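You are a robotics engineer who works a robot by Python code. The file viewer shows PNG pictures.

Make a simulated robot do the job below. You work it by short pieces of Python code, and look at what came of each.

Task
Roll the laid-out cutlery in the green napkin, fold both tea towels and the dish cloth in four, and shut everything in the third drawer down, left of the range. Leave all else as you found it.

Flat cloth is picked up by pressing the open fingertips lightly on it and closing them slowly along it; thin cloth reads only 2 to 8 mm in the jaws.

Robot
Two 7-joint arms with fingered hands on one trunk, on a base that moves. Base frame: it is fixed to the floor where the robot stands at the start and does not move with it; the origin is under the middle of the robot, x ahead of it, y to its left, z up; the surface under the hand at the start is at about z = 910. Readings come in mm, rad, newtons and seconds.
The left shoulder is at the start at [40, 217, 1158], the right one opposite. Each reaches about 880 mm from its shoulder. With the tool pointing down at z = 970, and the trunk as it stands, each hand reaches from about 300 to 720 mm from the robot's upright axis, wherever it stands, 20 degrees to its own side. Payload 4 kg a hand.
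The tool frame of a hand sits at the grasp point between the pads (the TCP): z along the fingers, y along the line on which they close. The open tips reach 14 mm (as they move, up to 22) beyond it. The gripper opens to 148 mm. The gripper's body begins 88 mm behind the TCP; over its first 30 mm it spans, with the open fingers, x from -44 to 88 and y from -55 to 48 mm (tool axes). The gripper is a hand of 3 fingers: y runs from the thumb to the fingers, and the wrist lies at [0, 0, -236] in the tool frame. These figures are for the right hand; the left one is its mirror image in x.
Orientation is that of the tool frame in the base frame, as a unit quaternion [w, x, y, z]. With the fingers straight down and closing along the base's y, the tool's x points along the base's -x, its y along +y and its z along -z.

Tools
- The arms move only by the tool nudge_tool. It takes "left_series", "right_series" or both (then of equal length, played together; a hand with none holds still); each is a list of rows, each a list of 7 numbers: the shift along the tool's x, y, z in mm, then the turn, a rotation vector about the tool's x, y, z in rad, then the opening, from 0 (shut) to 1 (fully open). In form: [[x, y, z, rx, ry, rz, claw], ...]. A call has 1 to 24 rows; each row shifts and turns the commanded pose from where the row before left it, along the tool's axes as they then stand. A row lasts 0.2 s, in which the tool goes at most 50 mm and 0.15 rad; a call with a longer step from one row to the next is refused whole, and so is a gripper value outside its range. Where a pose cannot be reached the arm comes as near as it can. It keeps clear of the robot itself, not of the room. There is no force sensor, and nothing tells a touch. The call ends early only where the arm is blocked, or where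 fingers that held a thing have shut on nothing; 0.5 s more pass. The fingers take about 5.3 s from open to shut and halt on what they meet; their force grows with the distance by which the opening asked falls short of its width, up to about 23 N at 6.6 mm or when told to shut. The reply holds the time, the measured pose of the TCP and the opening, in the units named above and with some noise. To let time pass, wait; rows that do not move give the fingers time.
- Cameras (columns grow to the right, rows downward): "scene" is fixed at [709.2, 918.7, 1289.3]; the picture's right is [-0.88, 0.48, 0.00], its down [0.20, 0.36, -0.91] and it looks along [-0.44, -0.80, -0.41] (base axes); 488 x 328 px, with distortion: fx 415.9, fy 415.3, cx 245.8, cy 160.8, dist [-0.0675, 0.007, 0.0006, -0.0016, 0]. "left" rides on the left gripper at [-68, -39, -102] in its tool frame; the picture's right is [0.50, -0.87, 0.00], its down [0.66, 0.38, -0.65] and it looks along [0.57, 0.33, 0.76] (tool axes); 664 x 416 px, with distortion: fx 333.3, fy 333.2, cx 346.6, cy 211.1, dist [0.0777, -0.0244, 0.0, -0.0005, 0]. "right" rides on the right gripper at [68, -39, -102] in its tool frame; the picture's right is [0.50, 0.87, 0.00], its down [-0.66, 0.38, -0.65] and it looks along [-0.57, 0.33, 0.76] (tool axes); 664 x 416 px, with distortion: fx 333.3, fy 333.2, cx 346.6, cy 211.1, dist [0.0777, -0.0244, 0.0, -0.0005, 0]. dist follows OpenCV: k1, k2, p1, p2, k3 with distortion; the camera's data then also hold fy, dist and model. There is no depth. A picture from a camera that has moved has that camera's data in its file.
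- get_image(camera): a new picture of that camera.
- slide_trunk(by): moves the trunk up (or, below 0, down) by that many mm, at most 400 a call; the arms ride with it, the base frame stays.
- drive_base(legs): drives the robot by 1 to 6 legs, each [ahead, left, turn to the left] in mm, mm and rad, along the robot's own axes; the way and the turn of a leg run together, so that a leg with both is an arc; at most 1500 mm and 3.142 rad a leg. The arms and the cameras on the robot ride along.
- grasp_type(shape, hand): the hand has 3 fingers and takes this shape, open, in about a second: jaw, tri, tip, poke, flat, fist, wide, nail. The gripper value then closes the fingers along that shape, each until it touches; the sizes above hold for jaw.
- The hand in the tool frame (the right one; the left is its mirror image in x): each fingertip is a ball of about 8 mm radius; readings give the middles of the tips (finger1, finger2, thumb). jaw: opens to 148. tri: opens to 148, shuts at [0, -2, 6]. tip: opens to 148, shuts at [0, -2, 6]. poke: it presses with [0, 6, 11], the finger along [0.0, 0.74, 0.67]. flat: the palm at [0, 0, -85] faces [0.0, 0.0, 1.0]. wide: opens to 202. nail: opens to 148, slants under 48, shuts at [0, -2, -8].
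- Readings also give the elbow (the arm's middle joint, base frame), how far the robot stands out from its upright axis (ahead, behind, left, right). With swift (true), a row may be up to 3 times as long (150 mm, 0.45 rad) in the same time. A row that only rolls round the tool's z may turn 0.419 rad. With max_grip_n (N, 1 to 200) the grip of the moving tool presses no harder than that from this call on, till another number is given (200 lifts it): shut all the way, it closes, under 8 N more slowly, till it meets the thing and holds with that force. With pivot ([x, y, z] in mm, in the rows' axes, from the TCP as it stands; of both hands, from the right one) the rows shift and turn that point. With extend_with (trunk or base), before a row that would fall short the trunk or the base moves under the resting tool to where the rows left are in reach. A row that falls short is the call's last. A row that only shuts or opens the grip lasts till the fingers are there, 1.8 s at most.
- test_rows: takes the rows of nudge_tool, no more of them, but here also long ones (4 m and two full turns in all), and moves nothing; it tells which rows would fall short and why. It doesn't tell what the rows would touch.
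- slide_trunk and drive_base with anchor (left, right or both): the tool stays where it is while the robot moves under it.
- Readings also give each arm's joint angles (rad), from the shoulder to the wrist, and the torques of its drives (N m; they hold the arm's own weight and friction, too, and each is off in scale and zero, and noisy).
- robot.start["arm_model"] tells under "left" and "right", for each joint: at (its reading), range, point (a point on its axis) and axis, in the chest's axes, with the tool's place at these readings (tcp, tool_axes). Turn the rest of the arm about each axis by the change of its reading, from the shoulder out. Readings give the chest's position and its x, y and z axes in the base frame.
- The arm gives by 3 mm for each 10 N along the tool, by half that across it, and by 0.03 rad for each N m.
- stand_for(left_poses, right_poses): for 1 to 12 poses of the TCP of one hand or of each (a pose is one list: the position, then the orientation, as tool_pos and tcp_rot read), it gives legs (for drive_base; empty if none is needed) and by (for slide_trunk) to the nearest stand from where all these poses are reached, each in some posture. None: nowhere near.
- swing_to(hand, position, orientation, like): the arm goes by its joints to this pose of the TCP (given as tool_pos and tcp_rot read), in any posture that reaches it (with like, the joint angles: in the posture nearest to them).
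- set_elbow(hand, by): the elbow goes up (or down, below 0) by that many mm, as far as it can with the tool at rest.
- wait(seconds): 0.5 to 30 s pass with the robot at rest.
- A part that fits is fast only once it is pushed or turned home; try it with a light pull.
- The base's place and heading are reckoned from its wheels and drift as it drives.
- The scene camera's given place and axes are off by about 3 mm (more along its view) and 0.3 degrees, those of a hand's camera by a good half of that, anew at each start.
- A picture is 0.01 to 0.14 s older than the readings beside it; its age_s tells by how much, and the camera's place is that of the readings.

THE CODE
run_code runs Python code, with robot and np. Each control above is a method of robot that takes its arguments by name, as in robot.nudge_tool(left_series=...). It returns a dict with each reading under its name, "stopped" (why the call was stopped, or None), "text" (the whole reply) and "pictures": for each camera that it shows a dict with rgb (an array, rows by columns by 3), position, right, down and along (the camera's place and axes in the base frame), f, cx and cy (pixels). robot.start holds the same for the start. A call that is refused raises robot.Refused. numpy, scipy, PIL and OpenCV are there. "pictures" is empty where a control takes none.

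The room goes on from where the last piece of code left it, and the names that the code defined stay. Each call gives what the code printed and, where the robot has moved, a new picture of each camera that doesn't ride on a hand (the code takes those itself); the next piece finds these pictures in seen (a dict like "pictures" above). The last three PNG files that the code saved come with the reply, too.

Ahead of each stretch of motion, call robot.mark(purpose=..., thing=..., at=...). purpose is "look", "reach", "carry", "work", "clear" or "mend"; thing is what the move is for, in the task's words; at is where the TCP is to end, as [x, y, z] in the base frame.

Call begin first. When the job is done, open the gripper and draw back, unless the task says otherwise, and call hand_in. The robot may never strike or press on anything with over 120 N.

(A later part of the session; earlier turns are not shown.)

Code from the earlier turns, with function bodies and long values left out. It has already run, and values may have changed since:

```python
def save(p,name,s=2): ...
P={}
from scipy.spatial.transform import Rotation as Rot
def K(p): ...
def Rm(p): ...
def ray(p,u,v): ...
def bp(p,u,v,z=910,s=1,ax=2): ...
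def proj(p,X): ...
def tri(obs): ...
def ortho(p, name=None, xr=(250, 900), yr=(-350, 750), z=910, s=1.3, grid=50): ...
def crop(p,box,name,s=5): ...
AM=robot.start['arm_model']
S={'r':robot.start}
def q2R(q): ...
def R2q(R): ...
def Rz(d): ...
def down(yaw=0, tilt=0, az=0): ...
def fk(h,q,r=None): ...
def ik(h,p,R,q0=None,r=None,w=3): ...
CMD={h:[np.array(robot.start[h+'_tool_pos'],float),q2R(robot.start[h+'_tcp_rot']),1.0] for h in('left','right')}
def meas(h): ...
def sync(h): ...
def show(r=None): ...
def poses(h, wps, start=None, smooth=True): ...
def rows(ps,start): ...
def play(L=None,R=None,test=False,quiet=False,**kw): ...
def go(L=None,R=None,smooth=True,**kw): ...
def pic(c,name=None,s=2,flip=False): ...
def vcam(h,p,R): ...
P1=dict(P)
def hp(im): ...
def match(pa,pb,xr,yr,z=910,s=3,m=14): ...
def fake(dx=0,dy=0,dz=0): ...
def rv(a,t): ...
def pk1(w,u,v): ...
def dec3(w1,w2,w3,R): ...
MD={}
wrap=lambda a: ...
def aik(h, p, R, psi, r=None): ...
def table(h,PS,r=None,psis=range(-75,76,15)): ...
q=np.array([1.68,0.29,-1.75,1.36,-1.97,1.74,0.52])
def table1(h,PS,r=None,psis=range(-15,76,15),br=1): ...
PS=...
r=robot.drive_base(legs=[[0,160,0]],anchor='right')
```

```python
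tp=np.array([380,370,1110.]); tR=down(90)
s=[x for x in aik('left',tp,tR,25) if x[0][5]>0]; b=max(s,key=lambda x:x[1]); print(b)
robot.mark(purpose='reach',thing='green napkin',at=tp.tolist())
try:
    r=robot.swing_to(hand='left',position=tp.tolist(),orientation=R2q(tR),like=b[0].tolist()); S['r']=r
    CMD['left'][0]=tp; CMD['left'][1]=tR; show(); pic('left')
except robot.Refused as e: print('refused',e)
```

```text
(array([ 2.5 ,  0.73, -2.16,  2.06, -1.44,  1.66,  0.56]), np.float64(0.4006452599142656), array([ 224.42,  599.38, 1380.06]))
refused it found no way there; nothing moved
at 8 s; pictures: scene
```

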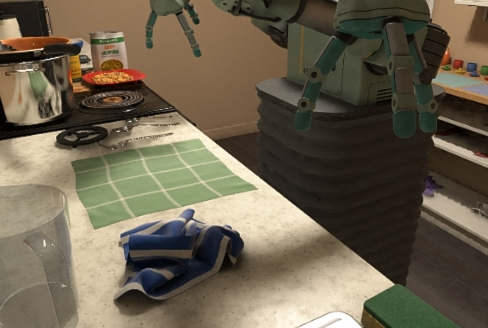

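```python
qs=np.array(S['r']['left_joint angles']); rg=MD['left']['rg']
def swing_eval(h,qa,qb,n=13):
    T=np.linspace(0,1,n); F=[fk(h,qa+(qb-qa)*t) for t in T]; p=np.array([f[0] for f in F]); a,b=p[0],p[-1]
    u=np.clip((p-a)@(b-a)/((b-a)@(b-a)+1e-9),0,1); dev=np.linalg.norm(p-(a+u[:,None]*(b-a)),axis=1)
    return p,dev,F
from scipy.optimize import minimize
def cost(qb):
    p,dev,F=swing_eval('left',qs,qb,9)
    el=np.array([f[2][3] for f in F]); wr=np.array([f[2][5] for f in F])
    c=np.sum(np.maximum(dev-160,0)**2)*.05+np.sum(np.maximum(min(p[0,2],p[-1,2])-35-p[:,2],0)**2)*.1
    c+=np.sum(np.maximum(p[:,0]-560,0)**2)*.1+np.sum(np.maximum(1080-p[:,2],0)**2)*.1+np.sum(np.maximum(1060-el[:,2],0)**2*(el[:,0]>200))*.1+np.sum(np.maximum(p[:,1]-1000,0)**2)*.1
    c+=np.linalg.norm(np.diff(p,axis=0),axis=1).sum()+np.linalg.norm(p[-1]-tp)+150*np.linalg.norm(qb-b[0])
    return c
rng=np.random.default_rng(0); out=[]
lo=np.array([.5,0,-2.3,.4,-2.6,.3,-1]); hi=np.array([2.6,1.8,-1.1,2.3,-1.0,2.2,2])
for i in range(6):
    s=minimize(cost,rng.uniform(lo,hi),bounds=list(zip(lo,hi)),method='L-BFGS-B',options=dict(maxiter=40)); out.append((s.fun,s.x)); print(round(s.fun),s.x)
qb=min(out,key=lambda x:x[0])[1]; p,dev,F=swing_eval('left',qs,qb)
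for f,d in zip(F,dev): print(f[0].round(),round(d),'z',f[1][:,2],'elb',f[2][3].round(),'wr',f[2][5].round())
```

```text
2003 [ 0.5   1.8  -1.1   2.3  -1.    2.2   0.57]
1373 [ 1.24  0.   -1.1   2.3  -1.    2.2   0.57]
1373 [ 1.24  0.   -1.1   2.3  -1.    2.2   0.57]
1554 [ 2.6   1.8  -1.1   2.01 -1.    2.2   0.57]
2003 [ 0.5   1.8  -1.1   2.3  -1.    2.2   0.57]
1373 [ 1.24  0.   -1.1   2.3  -1.    2.2   0.57]
[ 392.  626. 1155.] 0 z [ 0.16  0.27 -0.95] elb [ 375.  301. 1284.] wr [ 354.  563. 1379.]
[ 336.  639. 1188.] 62 z [ 0.01  0.39 -0.92] elb [ 381.  307. 1271.] wr [ 333.  547. 1405.]
[ 284.  635. 1224.] 114 z [-0.13  0.48 -0.87] elb [ 386.  312. 1257.] wr [ 315.  521. 1427.]
[ 238.  615. 1257.] 154 z [-0.27  0.54 -0.79] elb [ 391.  316. 1242.] wr [ 303.  487. 1444.]
[ 200.  582. 1284.] 181 z [-0.4   0.57 -0.71] elb [ 395.  319. 1225.] wr [ 294.  447. 1453.]
[ 170.  538. 1303.] 195 z [-0.51  0.58 -0.64] elb [ 398.  322. 1208.] wr [ 290.  402. 1453.]
[ 149.  489. 1310.] 196 z [-0.6   0.57 -0.56] elb [ 401.  325. 1189.] wr [ 289.  354. 1443.]
[ 134.  438. 1305.] 184 z [-0.66  0.56 -0.5 ] elb [ 402.  328. 1169.] wr [ 290.  307. 1424.]
[ 124.  390. 1288.] 162 z [-0.71  0.54 -0.45] elb [ 403.  331. 1148.] wr [ 291.  263. 1395.]
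[ 117.  348. 1258.] 131 z [-0.74  0.53 -0.42] elb [ 402.  334. 1126.] wr [ 290.  223. 1356.]
[ 111.  316. 1220.] 92 z [-0.75  0.54 -0.39] elb [ 399.  338. 1102.] wr [ 287.  189. 1311.]
[ 104.  294. 1175.] 48 z [-0.75  0.56 -0.36] elb [ 395.  342. 1079.] wr [ 280.  162. 1259.]
[  96.  286. 1126.] 0 z [-0.73  0.6  -0.33] elb [ 389.  348. 1055.] wr [ 268.  145. 1204.]
at 8 s; pictures: none, as the robot has not moved
```

```python
qe=b[0].copy()
def fkfast(h,Q,r=None):
    r=r or S['r']; m=MD[h]; Q=np.atleast_2d(Q); n=len(Q); Rc=np.tile(np.eye(3),(n,1,1)); t=np.zeros((n,3)); pts=[]
    for i in range(7):
        p=m['pt'][i]; pts.append(Rc@p+t); Ri=Rot.from_rotvec(np.outer(Q[:,i]-m['at'][i],m['ax'][i])).as_matrix()
        t=t+np.einsum('nij,nj->ni',Rc,p-Ri@p); Rc=Rc@Ri
    C=np.array(r['chest axes']).T; c=np.array(r['chest position'])
    return (Rc@m['tcp']+t)@C.T+c, C@Rc@m['T'], np.stack(pts,1)@C.T+c
def segc(qa,qb,n=11,pr=False):
    T=np.linspace(0,1,n)[:,None]; p,R,J=fkfast('left',qa+(qb-qa)*T); a,b_=p[0],p[-1]
    u=np.clip((p-a)@(b_-a)/((b_-a)@(b_-a)+1e-9),0,1); dev=np.linalg.norm(p-(a+u[:,None]*(b_-a)),axis=1); el=J[:,3]; wr=J[:,5]
    pen=lambda v:np.sum(np.maximum(v,0)**2)*.1
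    c=pen(dev-150)+pen(min(a[2],b_[2])-30-p[:,2])+pen(p[:,0]-520)+pen(1105-p[:,2])+pen(1060-el[:,2])+pen(p[:,1]-1020)+pen(-250-p[:,0])
    for X in(p,wr,(p+wr)/2): c+=pen(340-np.linalg.norm(X[:,:2]-[0,161],axis=1))+pen(330-X[:,1])+pen(250-np.linalg.norm(X-[40,377,1158],axis=1))
    if pr:
        for i in range(n): print(p[i].round(),round(dev[i]),R[i][:,2],'elb',el[i].round(),'wr',wr[i].round())
    return c+np.linalg.norm(np.diff(p,axis=0),axis=1).sum()+60*np.linalg.norm(qb-qa)
segc(qs,qe,pr=True)
out=[]
for i in range(8):
    x0=(qs+qe)/2+rng.normal(0,.5,7); x0[5]=rng.uniform(0,2)
    s=minimize(lambda q:segc(qs,q)+segc(q,qe),np.clip(x0,rg[:,0]+.1,rg[:,1]-.1),bounds=list(zip(rg[:,0]+.1,rg[:,1]-.1)),method='L-BFGS-B',options=dict(maxiter=80)); out.append((s.fun,s.x)); print(round(s.fun),s.x)
qm=min(out,key=lambda x:x[0])[1]; segc(qs,qm,pr=True); segc(qm,qe,pr=True)
```

```text
[ 392.  626. 1155.] 0 [ 0.16  0.27 -0.95] elb [ 375.  301. 1284.] wr [ 354.  563. 1379.]
[ 272.  665. 1260.] 165 [-0.02  0.49 -0.87] elb [ 368.  332. 1314.] wr [ 276.  548. 1465.]
[ 143.  640. 1341.] 311 [-0.25  0.58 -0.78] elb [ 357.  361. 1341.] wr [ 202.  504. 1524.]
[  36.  559. 1386.] 428 [-0.48  0.51 -0.72] elb [ 343.  389. 1362.] wr [ 148.  440. 1556.]
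[ -24.  445. 1396.] 490 [-0.63  0.33 -0.71] elb [ 328.  416. 1379.] wr [ 123.  368. 1563.]
[ -25.  327. 1376.] 486 [-0.66  0.1  -0.75] elb [ 313.  442. 1392.] wr [ 130.  304. 1551.]
[  30.  236. 1335.] 437 [-0.58 -0.1  -0.81] elb [ 298.  471. 1399.] wr [ 166.  259. 1526.]
[ 124.  192. 1283.] 356 [-0.41 -0.22 -0.89] elb [ 282.  501. 1402.] wr [ 221.  243. 1491.]
[ 230.  204. 1226.] 252 [-0.23 -0.23 -0.95] elb [ 265.  533. 1400.] wr [ 283.  258. 1450.]
[ 322.  269. 1169.] 130 [-0.08 -0.15 -0.99] elb [ 246.  566. 1393.] wr [ 340.  303. 1401.]
[ 380.  370. 1110.] 0 [ 0. -0. -1.] elb [ 224.  599. 1380.] wr [ 380.  370. 1346.]
1240 [ 0.81  1.14 -0.38  1.56 -0.78  2.76  0.66]
1240 [ 0.81  1.14 -0.38  1.56 -0.78  2.76  0.66]
1240 [ 0.81  1.14 -0.38  1.56 -0.78  2.76  0.66]
1240 [ 0.81  1.14 -0.38  1.56 -0.78  2.76  0.66]
1240 [ 0.81  1.14 -0.38  1.56 -0.78  2.76  0.66]
1240 [ 0.81  1.14 -0.38  1.56 -0.78  2.76  0.66]
1240 [ 0.81  1.14 -0.38  1.56 -0.78  2.76  0.66]
1240 [ 0.81  1.14 -0.38  1.56 -0.78  2.76  0.66]
[ 392.  626. 1155.] 0 [ 0.16  0.27 -0.95] elb [ 375.  301. 1284.] wr [ 354.  563. 1379.]
[ 330.  670. 1159.] 68 [-0.06  0.32 -0.94] elb [ 392.  350. 1253.] wr [ 344.  593. 1382.]
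[ 270.  696. 1175.] 119 [-0.29  0.35 -0.89] elb [ 400.  400. 1218.] wr [ 337.  614. 1385.]
[ 217.  706. 1201.] 149 [-0.51  0.34 -0.79] elb [ 397.  448. 1182.] wr [ 336.  626. 1388.]
[ 178.  699. 1234.] 158 [-0.71  0.29 -0.65] elb [ 385.  494. 1147.] wr [ 344.  632. 1387.]
[ 157.  681. 1268.] 151 [-0.86  0.2  -0.47] elb [ 364.  538. 1116.] wr [ 360.  634. 1378.]
[ 155.  654. 1296.] 137 [-0.96  0.08 -0.27] elb [ 335.  579. 1090.] wr [ 381.  635. 1360.]
[ 169.  625. 1313.] 114 [-1.   -0.06 -0.07] elb [ 300.  616. 1071.] wr [ 404.  639. 1329.]
[ 195.  597. 1313.] 82 [-0.97 -0.22  0.11] elb [ 260.  649. 1060.] wr [ 424.  648. 1287.]
[ 225.  575. 1297.] 44 [-0.89 -0.38  0.26] elb [ 218.  678. 1059.] wr [ 434.  664. 1236.]
[ 251.  563. 1264.] 0 [-0.77 -0.53  0.36] elb [ 176.  701. 1067.] wr [ 431.  689. 1179.]
[ 251.  563. 1264.] 0 [-0.77 -0.53  0.36] elb [ 176.  701. 1067.] wr [ 431.  689. 1179.]
[ 265.  508. 1251.] 27 [-0.79 -0.57  0.23] elb [ 202.  692. 1080.] wr [ 451.  642. 1197.]
[ 274.  456. 1235.] 51 [-0.8  -0.59  0.07] elb [ 227.  683. 1099.] wr [ 464.  595. 1219.]
[ 280.  410. 1216.] 72 [-0.8  -0.59 -0.11] elb [ 249.  672. 1124.] wr [ 469.  548. 1242.]
[ 286.  372. 1195.] 87 [-0.77 -0.56 -0.3 ] elb [ 266.  662. 1154.] wr [ 468.  504. 1265.]
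[ 293.  344. 1171.] 94 [-0.71 -0.51 -0.48] elb [ 277.  651. 1188.] wr [ 461.  464. 1285.]
[ 304.  328. 1148.] 91 [-0.62 -0.43 -0.66] elb [ 281.  640. 1226.] wr [ 449.  430. 1303.]
[ 318.  323. 1127.] 79 [-0.49 -0.34 -0.8 ] elb [ 279.  630. 1265.] wr [ 433.  403. 1317.]
[ 337.  329. 1113.] 59 [-0.34 -0.23 -0.91] elb [ 268.  619. 1305.] wr [ 416.  384. 1328.]
[ 359.  345. 1107.] 33 [-0.17 -0.12 -0.98] elb [ 250.  609. 1344.] wr [ 399.  373. 1337.]
[ 380.  370. 1110.] 0 [ 0. -0. -1.] elb [ 224.  599. 1380.] wr [ 380.  370. 1346.]
at 8 s; pictures: none, as the robot has not moved
```

```python
pm,Rmid,_=fk('left',qm)
robot.mark(purpose='reach',thing='green napkin (left elbow outward)',at=tp.tolist())
try:
    r=robot.swing_to(hand='left',position=pm.tolist(),orientation=R2q(Rmid),like=qm.tolist()); S['r']=r; sync('left'); show()
    r=robot.swing_to(hand='left',position=tp.tolist(),orientation=R2q(tR),like=qe.tolist()); S['r']=r
    CMD['left'][0]=tp.copy(); CMD['left'][1]=tR; show(); pic('left')
except robot.Refused as e: print('refused',e)
```

```text
refused it found no way there; nothing moved
at 8 s; pictures: scene
```

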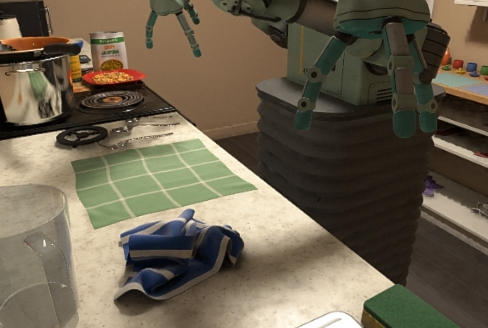

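```python
def dseg(X,A,B):
    u=np.clip(((X-A)*(B-A)).sum(-1)/((B-A)**2).sum(-1),0,1); return np.linalg.norm(X-(A+u[:,None]*(B-A)),axis=1)
def segc(qa,qb,n=11,pr=False,dv=140,cl=300):
    T=np.linspace(0,1,n)[:,None]; p,R,J=fkfast('left',qa+(qb-qa)*T); a,b_=p[0],p[-1]
    dev=np.linalg.norm(p-(a+T*(b_-a)),axis=1); el=J[:,3]; wr=J[:,5]; du=dseg(p,J[:,1],el)
    pen=lambda v:np.sum(np.maximum(v,0)**2)*.1
    c=pen(dev-dv)+pen(min(a[2],b_[2])-20-p[:,2])+pen(p[:,0]-540)+pen(wr[:,0]-540)+pen(1105-p[:,2])+pen(1060-el[:,2])+pen(p[:,1]-1020)+pen(-250-p[:,0])+pen(cl-du)
    for X in(p,wr,(p+wr)/2): c+=pen(380-np.linalg.norm(X[:,:2]-[0,161],axis=1))+pen(330-X[:,1])+pen(300-np.linalg.norm(X-[40,377,1158],axis=1))
    if pr:
        for i in range(n): print(p[i].round(),round(dev[i]),round(du[i]),R[i][:,2],'elb',el[i].round(),'wr',wr[i].round())
    return c+np.linalg.norm(np.diff(p,axis=0),axis=1).sum()+60*np.linalg.norm(qb-qa)
out=[]
for i in range(6):
    x0=(qs+qe)/2+rng.normal(0,.5,7); x0[5]=rng.uniform(0,2)
    lo=rg[:,0]+.15; hi=rg[:,1]-.15; hi[5]=2.3
    s=minimize(lambda q:segc(qs,q)+segc(q,qe),np.clip(x0,lo,hi),bounds=list(zip(lo,hi)),method='L-BFGS-B',options=dict(maxiter=80)); out.append((s.fun,s.x)); print(round(s.fun),s.x)
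qm=min(out,key=lambda x:x[0])[1]; segc(qs,qm,pr=True); segc(qm,qe,pr=True)
```

```text
2213 [ 0.31  1.76 -0.79  0.69  0.31  2.3   0.67]
2213 [ 0.31  1.76 -0.79  0.69  0.31  2.3   0.67]
2213 [ 0.31  1.76 -0.79  0.69  0.31  2.3   0.67]
2213 [ 0.31  1.76 -0.79  0.69  0.31  2.3   0.67]
2213 [ 0.31  1.76 -0.79  0.69  0.31  2.3   0.67]
2213 [ 0.31  1.76 -0.79  0.69  0.31  2.3   0.67]
[ 392.  626. 1155.] 0 338 [ 0.16  0.27 -0.95] elb [ 375.  301. 1284.] wr [ 354.  563. 1379.]
[ 346.  708. 1167.] 69 340 [-0.07  0.42 -0.91] elb [ 397.  372. 1236.] wr [ 361.  609. 1380.]
[ 295.  769. 1193.] 124 340 [-0.34  0.53 -0.78] elb [ 398.  443. 1184.] wr [ 375.  644. 1376.]
[ 253.  808. 1231.] 159 337 [-0.61  0.57 -0.55] elb [ 378.  510. 1134.] wr [ 396.  673. 1360.]
[ 229.  828. 1275.] 172 333 [-0.81  0.54 -0.22] elb [ 340.  572. 1093.] wr [ 421.  701. 1327.]
[ 227.  834. 1314.] 164 329 [-0.89  0.42  0.16] elb [ 289.  626. 1067.] wr [ 438.  736. 1276.]
[ 242.  835. 1340.] 138 325 [-0.81  0.22  0.54] elb [ 229.  671. 1059.] wr [ 434.  782. 1214.]
[ 265.  835. 1349.] 101 321 [-0.57 -0.01  0.82] elb [ 169.  705. 1072.] wr [ 400.  838. 1156.]
[ 286.  840. 1345.] 61 317 [-0.21 -0.24  0.95] elb [ 114.  728. 1104.] wr [ 336.  897. 1122.]
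[ 297.  850. 1337.] 25 313 [ 0.2  -0.43  0.88] elb [  71.  739. 1152.] wr [ 251.  951. 1129.]
[ 298.  861. 1336.] 0 309 [ 0.56 -0.53  0.63] elb [  44.  736. 1212.] wr [ 165.  987. 1187.]
[ 298.  861. 1336.] 0 309 [ 0.56 -0.53  0.63] elb [  44.  736. 1212.] wr [ 165.  987. 1187.]
[ 339.  823. 1262.] 62 312 [ 0.55 -0.59  0.59] elb [  50.  740. 1176.] wr [ 210.  963. 1123.]
[ 381.  753. 1207.] 108 317 [ 0.46 -0.71  0.54] elb [  71.  739. 1146.] wr [ 273.  920. 1080.]
[ 414.  663. 1174.] 141 322 [ 0.3  -0.84  0.46] elb [ 103.  734. 1129.] wr [ 344.  860. 1066.]
[ 428.  565. 1158.] 164 320 [ 0.08 -0.94  0.33] elb [ 142.  724. 1125.] wr [ 410.  787. 1080.]
[ 422.  475. 1148.] 179 313 [-0.16 -0.98  0.13] elb [ 182.  711. 1139.] wr [ 460.  706. 1118.]
[ 403.  405. 1136.] 182 304 [-0.36 -0.92 -0.15] elb [ 217.  694. 1168.] wr [ 487.  623. 1171.]
[ 382.  361. 1121.] 168 298 [-0.45 -0.77 -0.45] elb [ 242.  674. 1211.] wr [ 488.  543. 1228.]
[ 370.  344. 1106.] 134 298 [-0.41 -0.54 -0.73] elb [ 254.  652. 1264.] wr [ 466.  471. 1279.]
[ 370.  349. 1100.] 77 304 [-0.25 -0.27 -0.93] elb [ 248.  627. 1322.] wr [ 428.  413. 1319.]
[ 380.  370. 1110.] 0 314 [ 0. -0. -1.] elb [ 224.  599. 1380.] wr [ 380.  370. 1346.]
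at 8 s; pictures: none, as the robot has not moved
```

```python
print(robot.stand_for(left_poses=[pm.tolist()+R2q(Rmid)])['text'])
lo=rg[:,0]+.15; hi=rg[:,1]-.15; hi[5]=2.5
q1=np.array([0.81,1.14,-0.38,1.56,-0.78,2.5,0.66])
def tot(x,**k): return segc(qs,x[:7],**k)+segc(x[:7],x[7:],**k)+segc(x[7:],qe,**k)
x0=np.r_[(qs+2*q1)/3,(2*q1+qe)/3]
s=minimize(lambda x:tot(x,dv=100,cl=270),x0,bounds=list(zip(np.r_[lo,lo],np.r_[hi,hi])),method='L-BFGS-B',options=dict(maxiter=150)); print(s.fun,s.x); tot(s.x,pr=True,n=6)
qm1,qm2=s.x[:7],s.x[7:]
for q in(qm1,qm2):
    p_,R_,_=fk('left',q); print(robot.stand_for(left_poses=[p_.tolist()+R2q(R_)])['text'])
```

```text
legs: []
by: 0.0
1085.644683950771 [ 1.24 -0.1   0.18  1.47 -0.16  2.37  0.71  1.09  1.25 -0.77  1.37 -0.73  2.27  0.65]
[ 392.  626. 1155.] 0 338 [ 0.16  0.27 -0.95] elb [ 375.  301. 1284.] wr [ 354.  563. 1379.]
[ 364.  642. 1179.] 39 324 [-0.06  0.4  -0.91] elb [ 389.  311. 1245.] wr [ 379.  547. 1394.]
[ 345.  642. 1210.] 61 311 [-0.29  0.52 -0.8 ] elb [ 399.  320. 1203.] wr [ 414.  519. 1399.]
[ 338.  625. 1242.] 63 298 [-0.5   0.61 -0.62] elb [ 402.  329. 1159.] wr [ 455.  481. 1387.]
[ 345.  592. 1268.] 42 287 [-0.65  0.66 -0.37] elb [ 401.  336. 1113.] wr [ 499.  436. 1355.]
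[ 364.  543. 1280.] 0 276 [-0.75  0.66 -0.09] elb [ 392.  344. 1067.] wr [ 540.  387. 1301.]
[ 364.  543. 1280.] 0 276 [-0.75  0.66 -0.09] elb [ 392.  344. 1067.] wr [ 540.  387. 1301.]
[ 328.  539. 1328.] 65 272 [-0.9   0.4   0.16] elb [ 386.  436. 1059.] wr [ 541.  445. 1291.]
[ 315.  515. 1350.] 98 269 [-0.94  0.04  0.33] elb [ 358.  525. 1059.] wr [ 538.  506. 1272.]
[ 325.  492. 1342.] 98 267 [-0.84 -0.35  0.41] elb [ 310.  604. 1069.] wr [ 524.  575. 1246.]
[ 345.  490. 1304.] 64 268 [-0.62 -0.69  0.36] elb [ 245.  668. 1088.] wr [ 492.  653. 1218.]
[ 358.  520. 1244.] 0 271 [-0.33 -0.92  0.21] elb [ 169.  714. 1116.] wr [ 436.  736. 1193.]
[ 358.  520. 1244.] 0 271 [-0.33 -0.92  0.21] elb [ 169.  714. 1116.] wr [ 436.  736. 1193.]
[ 366.  431. 1212.] 60 269 [-0.45 -0.89 -0.07] elb [ 213.  696. 1140.] wr [ 472.  641. 1229.]
[ 363.  364. 1177.] 97 272 [-0.49 -0.77 -0.4 ] elb [ 247.  675. 1184.] wr [ 479.  546. 1272.]
[ 360.  331. 1141.] 102 282 [-0.42 -0.56 -0.71] elb [ 263.  651. 1244.] wr [ 459.  463. 1309.]
[ 366.  335. 1115.] 70 297 [-0.24 -0.29 -0.93] elb [ 256.  626. 1313.] wr [ 423.  402. 1333.]
[ 380.  370. 1110.] 0 314 [ 0. -0. -1.] elb [ 224.  599. 1380.] wr [ 380.  370. 1346.]
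legs: []
by: 0.0
legs: [[0.0, 75.0, 0.0]]
by: 0.0
at 8 s; pictures: scene
```

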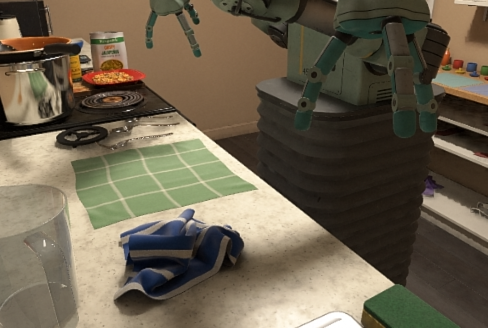

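```python
def swingq(h,q):
    p_,R_,_=fk(h,q)
    try:
        r=robot.swing_to(hand=h,position=p_.tolist(),orientation=R2q(R_),like=list(map(float,q))); S['r']=r; CMD[h][0]=p_; CMD[h][1]=R_; show(); return True
    except robot.Refused as e: print('refused',e); return False
robot.mark(purpose='reach',thing='green napkin (left elbow outward)',at=tp.tolist())
ok=swingq('left',qm1)
if ok and np.abs(np.array(S['r']['left_joint angles'])-qm1).max()<.4:
    ok=swingq('left',qm2)
    if ok and np.abs(np.array(S['r']['left_joint angles'])-qm2).max()<.5: swingq('left',qe); pic('left')
```

```text
refused it found no way there; nothing moved
at 8 s; pictures: scene
```

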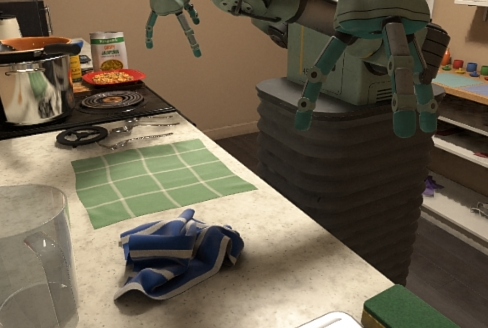

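```python
p1,R1,_=fk('left',qm1)
r=go(L=[(p1,R1,1,16)],test=True)
r=go(L=[([390,500,1130],down(-180),1,12),([380,370,1110],down(-270),1,12)],test=True)
r=go(L=[([420,400,1100],down(-150),1,12),([455,222,1000],down(-150),1,12)],test=True)
print(r.keys())
```

```text
left rows 16 max step 9.8 0.09
every row is in reach
left fingertips at the last pose, as now bent (base frame): [[371.0, 550.0, 1198.0], [400.0, 601.0, 1328.0], [307.0, 494.0, 1312.0]]
left rows 24 max step 11.1 0.133
left hand would fall short: row 13, 14, 15, 16, 17, 18, 19, 20, 21, 22, 23, 24 (row 13: joint 2, 6 at its end (1 is at the shoulder); short by 6.0 mm and 0.052 rad; another posture of the arm reaches the last pose; with extend_with the robot looks for a place from which the rows are in reach)
left fingertips at the last pose, as now bent (base frame): [[339.0, 442.0, 1104.0], [339.0, 300.0, 1104.0], [462.0, 371.0, 1104.0]]
left rows 24 max step 21.1 0.091
left hand would fall short: row 7, 8, 9, 10, 11, 12, 13, 14, 15, 16, 17, 18, 19, 20, 21, 22, 23, 24 (row 7: joint 2, 6 at its end (1 is at the shoulder); short by 16.0 mm and 0.07 rad; another posture of the arm reaches the last pose; with extend_with the robot looks for a place from which the rows are in reach)
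left fingertips at the last pose, as now bent (base frame): [[414.0, 152.0, 994.0], [537.0, 223.0, 994.0], [414.0, 294.0, 994.0]]
dict_keys(['stopped', 'text', 'left hand would fall short', 'left fingertips at the last pose, as now bent (base frame)', 'pictures'])
at 8 s; pictures: scene
```

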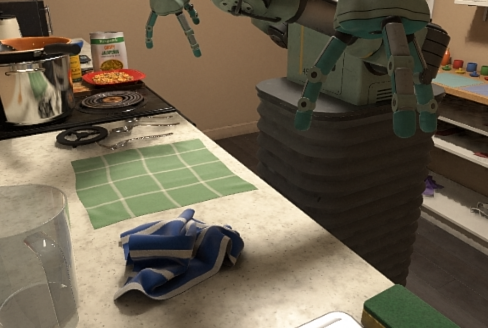

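```python
robot.mark(purpose='reach',thing='green napkin (left elbow outward)',at=tp.tolist())
for f in(.8,.6,.4,.2):
    print(f)
    if swingq('left',qs+(qm1-qs)*f): break
```

```text
0.8
refused it found no way there; nothing moved
0.6
refused it found no way there; nothing moved
0.4
L [ 345.2  641.8 1209.4] err [ 0.05 -0.31 -0.35] [-0.  -0.2  0.1] w 147.8 q [ 1.64 -0.2   0.78  1.75  0.33  2.15  0.72] elb [399.0, 323.0, 1203.0]
R [ 338.3 -111.8 1140.7] err [-1.7 -1.8  0.7] [0.1 0.  0.2] w 147.8 q [ 2.34  0.69 -1.98  1.94 -1.86  2.55  2.63] elb [262.0, -270.0, 1357.0]
t 10.0 stopped None base [-1.5, 161.1, -0.003] chest [4.3, 159.1, 1157.4]
at 10 s; pictures: scene
```

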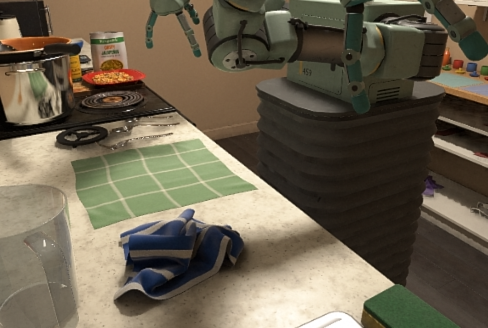

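```python
p=pic('left'); print(p['position'],p['along'])
sc=pic('scene'); print(proj(sc,[[399,323,1203],[399,323,1150],[399,323,1100]])*3)
print(bp(P1['left'],5,740,950,2,0),bp(P1['left'],30,680,950,2,0),bp(P1['left'],5,740,850,2,0))
```

```text
[ 339.3  525.7 1263.6] [ 0.08  0.93 -0.37]
[[704.9  101.26]
 [705.96 202.16]
 [706.89 292.13]]
[ 950.    577.02 1169.55] [ 950.    574.64 1135.  ] [ 850.    544.05 1178.83]
at 10 s; pictures: left.png, scene.png
```

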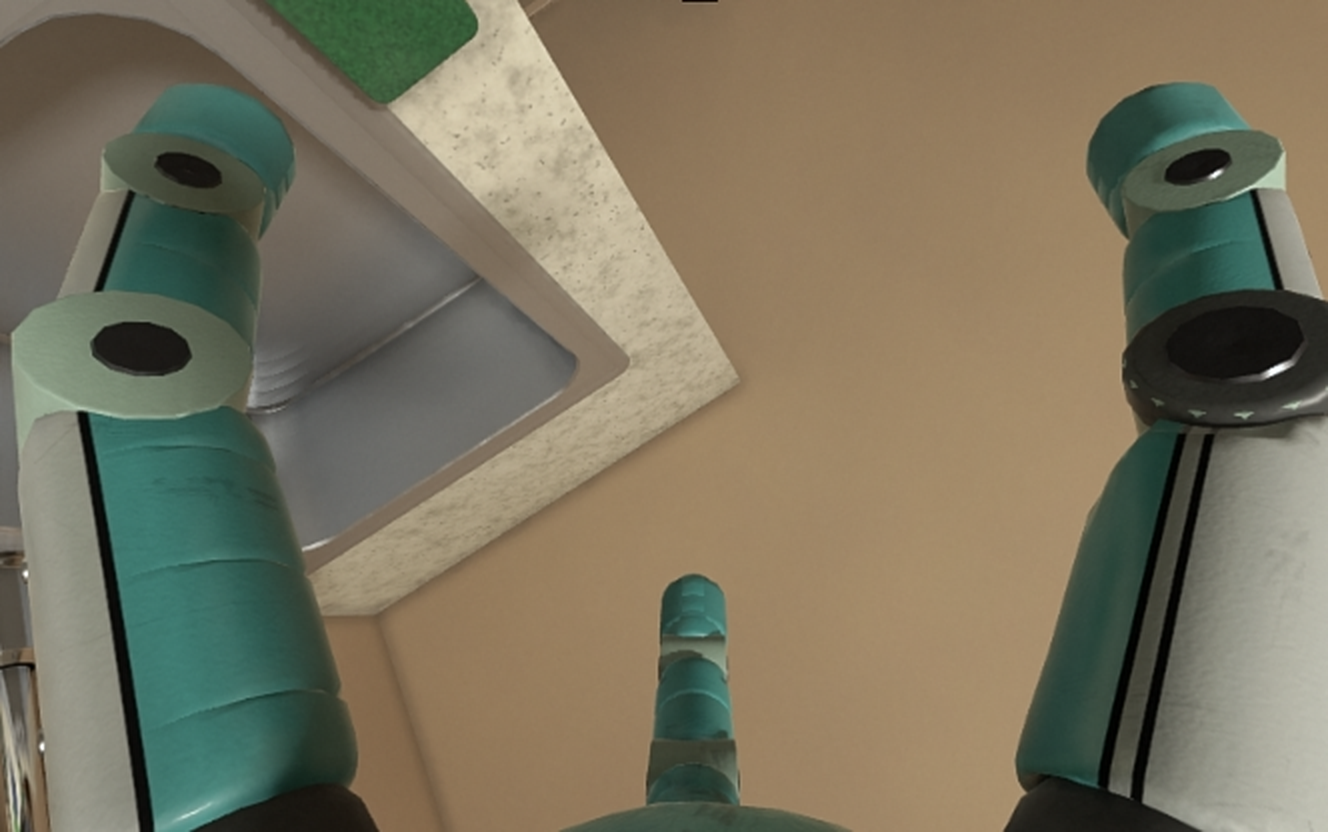

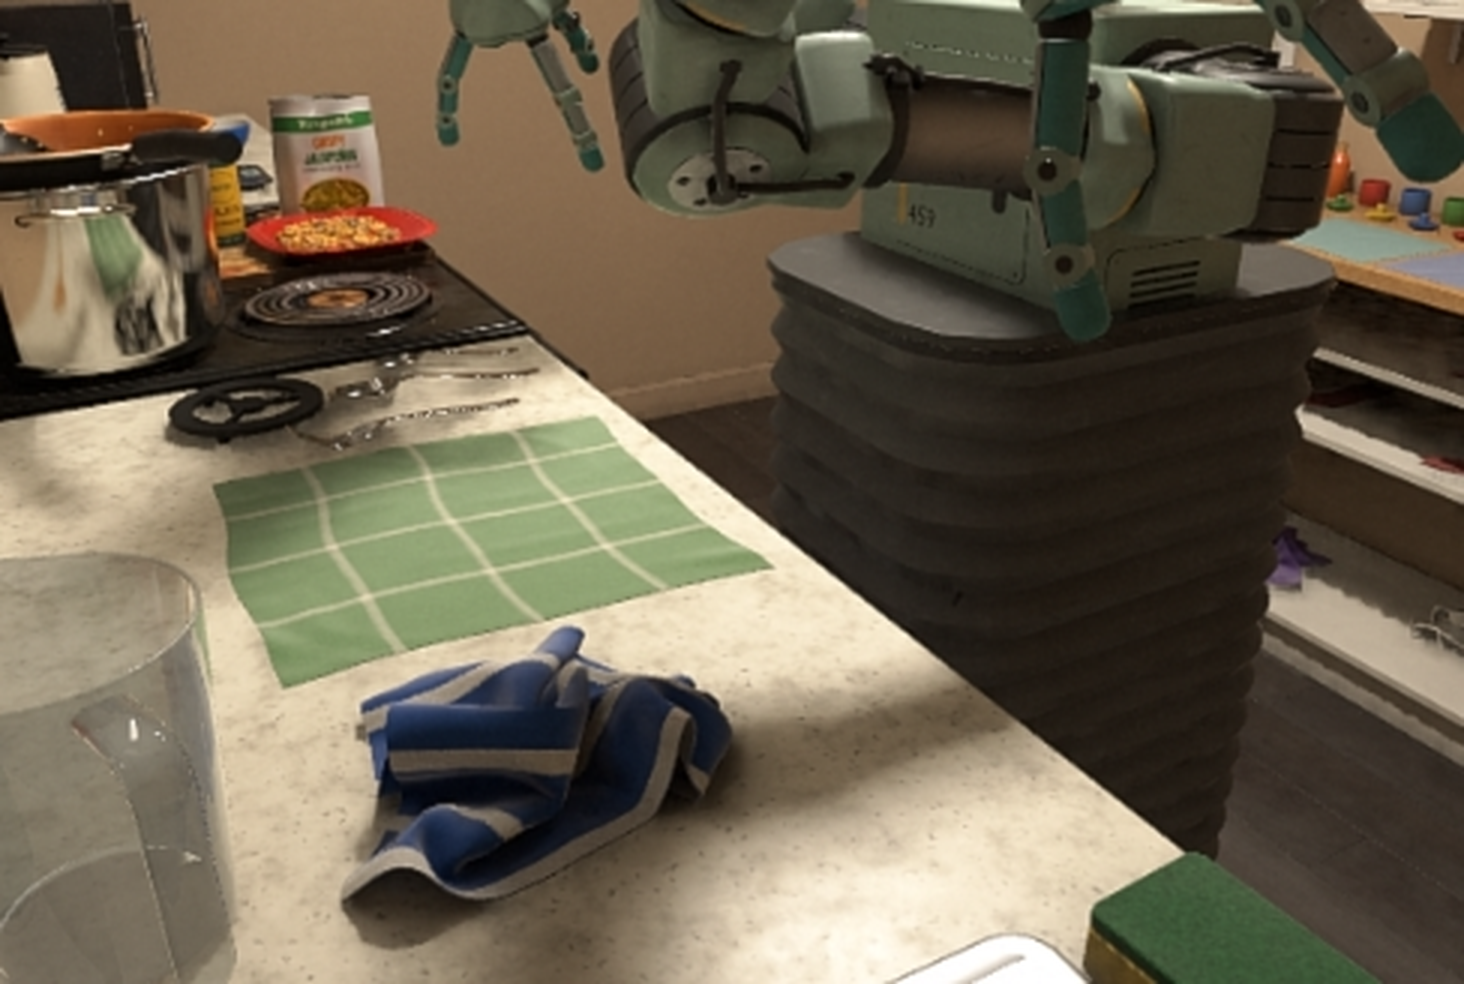

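```python
qs=np.array(S['r']['left_joint angles'])
def segc(qa,qb,n=11,pr=False,dv=140,cl=300,wx=400,ez=1060):
    T=np.linspace(0,1,n)[:,None]; p,R,J=fkfast('left',qa+(qb-qa)*T); a,b_=p[0],p[-1]
    dev=np.linalg.norm(p-(a+T*(b_-a)),axis=1); el=J[:,3]; wr=J[:,5]; du=dseg(p,J[:,1],el)
    pen=lambda v:np.sum(np.maximum(v,0)**2)*.1
    c=pen(dev-dv)+pen(min(a[2],b_[2])-20-p[:,2])+pen(p[:,0]-440)+pen(wr[:,0]-wx)+pen(1105-p[:,2])+pen(ez-el[:,2])+pen(p[:,1]-1020)+pen(-250-p[:,0])+pen(cl-du)
    for X in(p,wr,(p+wr)/2): c+=pen(380-np.linalg.norm(X[:,:2]-[0,161],axis=1))+pen(330-X[:,1])+pen(300-np.linalg.norm(X-[40,377,1158],axis=1))
    if pr:
        for i in range(n): print(p[i].round(),round(dev[i]),round(du[i]),R[i][:,2],'elb',el[i].round(),'wr',wr[i].round())
    return c+np.linalg.norm(np.diff(p,axis=0),axis=1).sum()+60*np.linalg.norm(qb-qa)
x0=np.r_[(qs+2*q1)/3,(2*q1+qe)/3]
s=minimize(lambda x:tot(x,dv=110,cl=260,wx=415),x0,bounds=list(zip(np.r_[lo,lo],np.r_[hi,hi])),method='L-BFGS-B',options=dict(maxiter=150)); print(s.fun,s.x); tot(s.x,pr=True,n=6)
qm1,qm2=s.x[:7],s.x[7:]
```

```text
1062.1197246937302 [ 0.99  0.96  0.06  1.42 -0.61  2.33  0.66  1.85  1.3  -1.34  1.68 -1.01  1.99  0.61]
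[ 340.  641. 1212.] 0 308 [-0.28  0.52 -0.8 ] elb [ 399.  321. 1203.] wr [ 407.  518. 1402.]
[ 263.  677. 1237.] 73 294 [-0.64  0.46 -0.62] elb [ 404.  403. 1159.] wr [ 413.  569. 1384.]
[ 206.  678. 1278.] 110 281 [-0.89  0.27 -0.36] elb [ 387.  483. 1118.] wr [ 417.  614. 1362.]
[ 183.  654. 1322.] 109 271 [-1.   -0.01 -0.06] elb [ 348.  557. 1085.] wr [ 418.  657. 1337.]
[ 197.  618. 1350.] 70 263 [-0.92 -0.34  0.18] elb [ 293.  622. 1068.] wr [ 414.  699. 1308.]
[ 238.  587. 1349.] 0 260 [-0.69 -0.66  0.3 ] elb [ 229.  675. 1070.] wr [ 401.  743. 1279.]
[ 238.  587. 1349.] 0 260 [-0.69 -0.66  0.3 ] elb [ 229.  675. 1070.] wr [ 401.  743. 1279.]
[ 263.  521. 1358.] 50 258 [-0.62 -0.77  0.16] elb [ 229.  684. 1109.] wr [ 410.  702. 1321.]
[ 286.  470. 1345.] 73 258 [-0.53 -0.85  0.  ] elb [ 220.  692. 1142.] wr [ 411.  670. 1345.]
[ 308.  440. 1316.] 71 260 [-0.42 -0.89 -0.16] elb [ 204.  701. 1170.] wr [ 408.  650. 1354.]
[ 328.  430. 1275.] 45 264 [-0.31 -0.9  -0.32] elb [ 184.  710. 1189.] wr [ 402.  641. 1350.]
[ 344.  438. 1229.] 0 271 [-0.21 -0.87 -0.45] elb [ 159.  718. 1201.] wr [ 393.  643. 1335.]
[ 344.  438. 1229.] 0 271 [-0.21 -0.87 -0.45] elb [ 159.  718. 1201.] wr [ 393.  643. 1335.]
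[ 355.  398. 1198.] 28 277 [-0.24 -0.75 -0.61] elb [ 190.  701. 1227.] wr [ 411.  575. 1343.]
[ 361.  370. 1169.] 43 284 [-0.23 -0.6  -0.77] elb [ 213.  680. 1260.] wr [ 416.  511. 1350.]
[ 367.  355. 1142.] 45 294 [-0.19 -0.41 -0.89] elb [ 227.  656. 1298.] wr [ 411.  453. 1353.]
[ 373.  356. 1122.] 30 304 [-0.1  -0.21 -0.97] elb [ 231.  629. 1339.] wr [ 397.  405. 1351.]
[ 380.  370. 1110.] 0 314 [-0. -0. -1.] elb [ 225.  600. 1380.] wr [ 380.  370. 1346.]
at 10 s; pictures: none, as the robot has not moved
```

```python
robot.mark(purpose='reach',thing='green napkin (left elbow outward)',at=tp.tolist())
ok=swingq('left',qm1)
if ok and np.abs(np.array(S['r']['left_joint angles'])-qm1).max()<.4:
    if not swingq('left',qe):
        if swingq('left',qm2): swingq('left',qe)
    pic('left')
```

```text
refused it found no way there; nothing moved
at 10 s; pictures: scene
```

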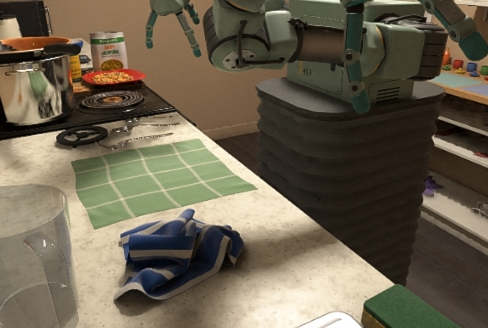

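```python
x0=np.r_[[1.7,0.6,0.1,1.2,-0.4,2.3,0.7],qm2]
s=minimize(lambda x:tot(x,dv=120,cl=260,wx=450,ez=1203),x0,bounds=list(zip(np.r_[lo,lo],np.r_[hi,hi])),method='L-BFGS-B',options=dict(maxiter=150)); print(s.fun,s.x); tot(s.x,pr=True,n=6)
qm1,qm2=s.x[:7],s.x[7:]
print(); segc(qm1,qe,pr=True,n=6)
```

```text
1097.5967188395412 [ 1.61  0.19 -0.09  1.46 -0.25  2.5   0.68  1.72  1.15 -1.    1.38 -0.68  2.33  0.63]
[ 340.  641. 1212.] 0 308 [-0.28  0.52 -0.8 ] elb [ 399.  321. 1203.] wr [ 407.  518. 1402.]
[ 313.  642. 1266.] 26 298 [-0.39  0.58 -0.71] elb [ 401.  346. 1205.] wr [ 404.  505. 1434.]
[ 288.  631. 1315.] 39 288 [-0.5   0.61 -0.61] elb [ 402.  370. 1205.] wr [ 407.  487. 1459.]
[ 269.  610. 1358.] 40 279 [-0.62  0.61 -0.49] elb [ 402.  394. 1205.] wr [ 415.  467. 1474.]
[ 257.  581. 1393.] 27 270 [-0.73  0.57 -0.37] elb [ 400.  418. 1204.] wr [ 430.  446. 1480.]
[ 255.  547. 1418.] 0 263 [-0.83  0.5  -0.25] elb [ 397.  441. 1202.] wr [ 451.  429. 1475.]
[ 255.  547. 1418.] 0 263 [-0.83  0.5  -0.25] elb [ 397.  441. 1202.] wr [ 451.  429. 1475.]
[ 224.  519. 1442.] 52 260 [-0.96  0.25 -0.14] elb [ 378.  504. 1208.] wr [ 449.  460. 1475.]
[ 216.  488. 1450.] 78 258 [-1.   -0.05 -0.06] elb [ 349.  562. 1212.] wr [ 451.  500. 1465.]
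[ 229.  467. 1443.] 78 258 [-0.94 -0.35 -0.01] elb [ 310.  615. 1212.] wr [ 450.  550. 1445.]
[ 257.  464. 1420.] 51 259 [-0.78 -0.62  0.01] elb [ 262.  661. 1209.] wr [ 441.  611. 1417.]
[ 289.  484. 1383.] 0 262 [-0.56 -0.83  0.01] elb [ 206.  698. 1201.] wr [ 420.  680. 1380.]
[ 289.  484. 1383.] 0 262 [-0.56 -0.83  0.01] elb [ 206.  698. 1201.] wr [ 420.  680. 1380.]
[ 316.  402. 1328.] 60 259 [-0.51 -0.81 -0.27] elb [ 227.  681. 1230.] wr [ 437.  593. 1392.]
[ 333.  348. 1262.] 91 262 [-0.44 -0.7  -0.56] elb [ 241.  662. 1264.] wr [ 438.  513. 1394.]
[ 348.  328. 1197.] 90 274 [-0.33 -0.5  -0.8 ] elb [ 245.  642. 1301.] wr [ 425.  446. 1386.]
[ 364.  338. 1144.] 59 293 [-0.17 -0.25 -0.95] elb [ 240.  621. 1341.] wr [ 405.  397. 1368.]
[ 380.  370. 1110.] 0 314 [-0. -0. -1.] elb [ 225.  600. 1380.] wr [ 380.  370. 1346.]

[ 255.  547. 1418.] 0 263 [-0.83  0.5  -0.25] elb [ 397.  441. 1202.] wr [ 451.  429. 1475.]
[ 167.  385. 1446.] 191 242 [-0.95  0.16 -0.28] elb [ 378.  468. 1260.] wr [ 390.  348. 1512.]
[ 163.  256. 1373.] 274 228 [-0.84 -0.15 -0.52] elb [ 350.  497. 1308.] wr [ 361.  291. 1496.]
[ 230.  214. 1266.] 250 238 [-0.56 -0.26 -0.79] elb [ 314.  529. 1345.] wr [ 361.  275. 1452.]
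[ 319.  264. 1174.] 147 272 [-0.24 -0.18 -0.95] elb [ 272.  564. 1369.] wr [ 375.  306. 1399.]
[ 380.  370. 1110.] 0 314 [-0. -0. -1.] elb [ 225.  600. 1380.] wr [ 380.  370. 1346.]
at 10 s; pictures: none, as the robot has not moved
```

```python
robot.mark(purpose='reach',thing='green napkin (left elbow outward)',at=tp.tolist())
ok=swingq('left',qm2)
if not ok:
    ok=swingq('left',qm1)
    if ok: ok=swingq('left',qm2)
if ok and np.abs(np.array(S['r']['left_joint angles'])-qm2).max()<.5:
    swingq('left',qe); pic('left')
```

```text
L [ 288.5  484.  1382.9] err [-0.45  0.29  0.12] [-0.   0.1 -0.2] w 147.8 q [ 1.77  1.17 -1.05  1.41 -0.65  2.3   0.63] elb [201.0, 702.0, 1205.0]
R [ 338.3 -110.2 1141.1] err [-1.7 -0.2  1.1] [0.1 0.  0.3] w 147.8 q [ 2.34  0.69 -1.98  1.94 -1.87  2.55  2.62] elb [262.0, -269.0, 1357.0]
t 14.5 stopped None base [-1.5, 161.1, -0.003] chest [3.6, 160.7, 1157.0]
L [ 379.3  371.  1110.2] err [-0.15 -0.79  0.66] [ 0.3  0.  -0. ] w 147.8 q [ 2.49  0.74 -2.13  2.08 -1.46  1.69  0.58] elb [225.0, 605.0, 1376.0]
R [ 338.3 -111.2 1140.8] err [-1.7 -1.2  0.8] [0.1 0.  0.3] w 147.8 q [ 2.34  0.69 -1.98  1.94 -1.87  2.55  2.62] elb [262.0, -269.0, 1357.0]
t 17.6 stopped None base [-1.5, 161.1, -0.003] chest [3.7, 159.6, 1157.3]
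at 18 s; pictures: scene, left.png
```

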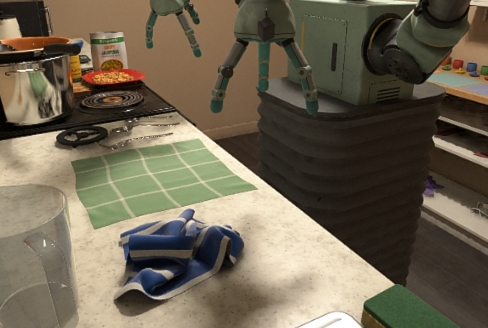

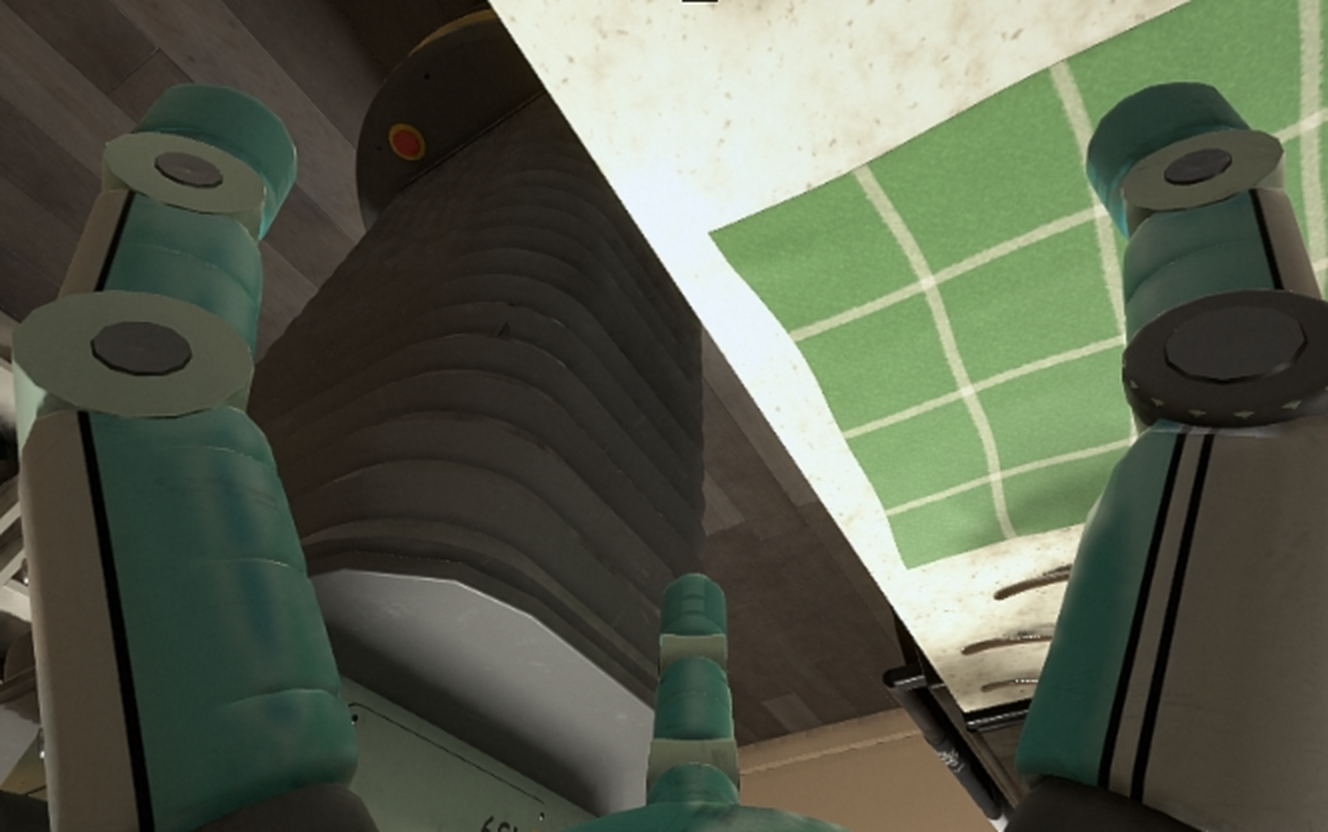

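```python
TIPS=[]
def logt():
    r=S['r']
    for h in('left','right'): TIPS.append((h,r[h+'_grip_width'],np.array(r[h+'_fingertips'])))
    print('tips L',r['left_fingertips'],'R',r['right_fingertips'])
robot.mark(purpose='reach',thing='spoon',at=[462,-115,930])
go(R=[([420,-113,1060],down(-20,10,-135),.62,10),([458,-115,985],down(0),.25,10)]); logt()
p=pic('right'); P2=dict(P); ortho(p,'o2.png',xr=(320,660),yr=(-260,80),s=3,grid=20); ortho(P['left'],'o1.png',xr=(300,660),yr=(-260,400),s=2,grid=20)
```

```text
L [ 379.4  370.7 1110.1] err [-0.05 -1.09  0.56] [ 0.3  0.  -0. ] w 147.8 q [ 2.49  0.74 -2.13  2.08 -1.46  1.69  0.58] elb [225.0, 605.0, 1376.0]
R [ 456.6 -116.   985.7] err [-1.4 -1.   0.7] [0.2 0.  0.2] w 36.5 q [ 1.92  0.92 -1.84  1.93 -1.94  1.82  1.97] elb [272.0, -330.0, 1235.0]
t 22.2 stopped None base [-1.5, 161.1, -0.003] chest [3.9, 159.2, 1157.3]
tips L [[-71.2, 41.1, 5.8], [70.8, 41.0, 6.2], [0.3, -81.3, 5.5]] R [[22.7, 13.0, 6.4], [-21.9, 12.2, 6.2], [-0.7, -26.5, 6.1]]
at 22 s; pictures: scene, right.png, o2.png, o1.png
```

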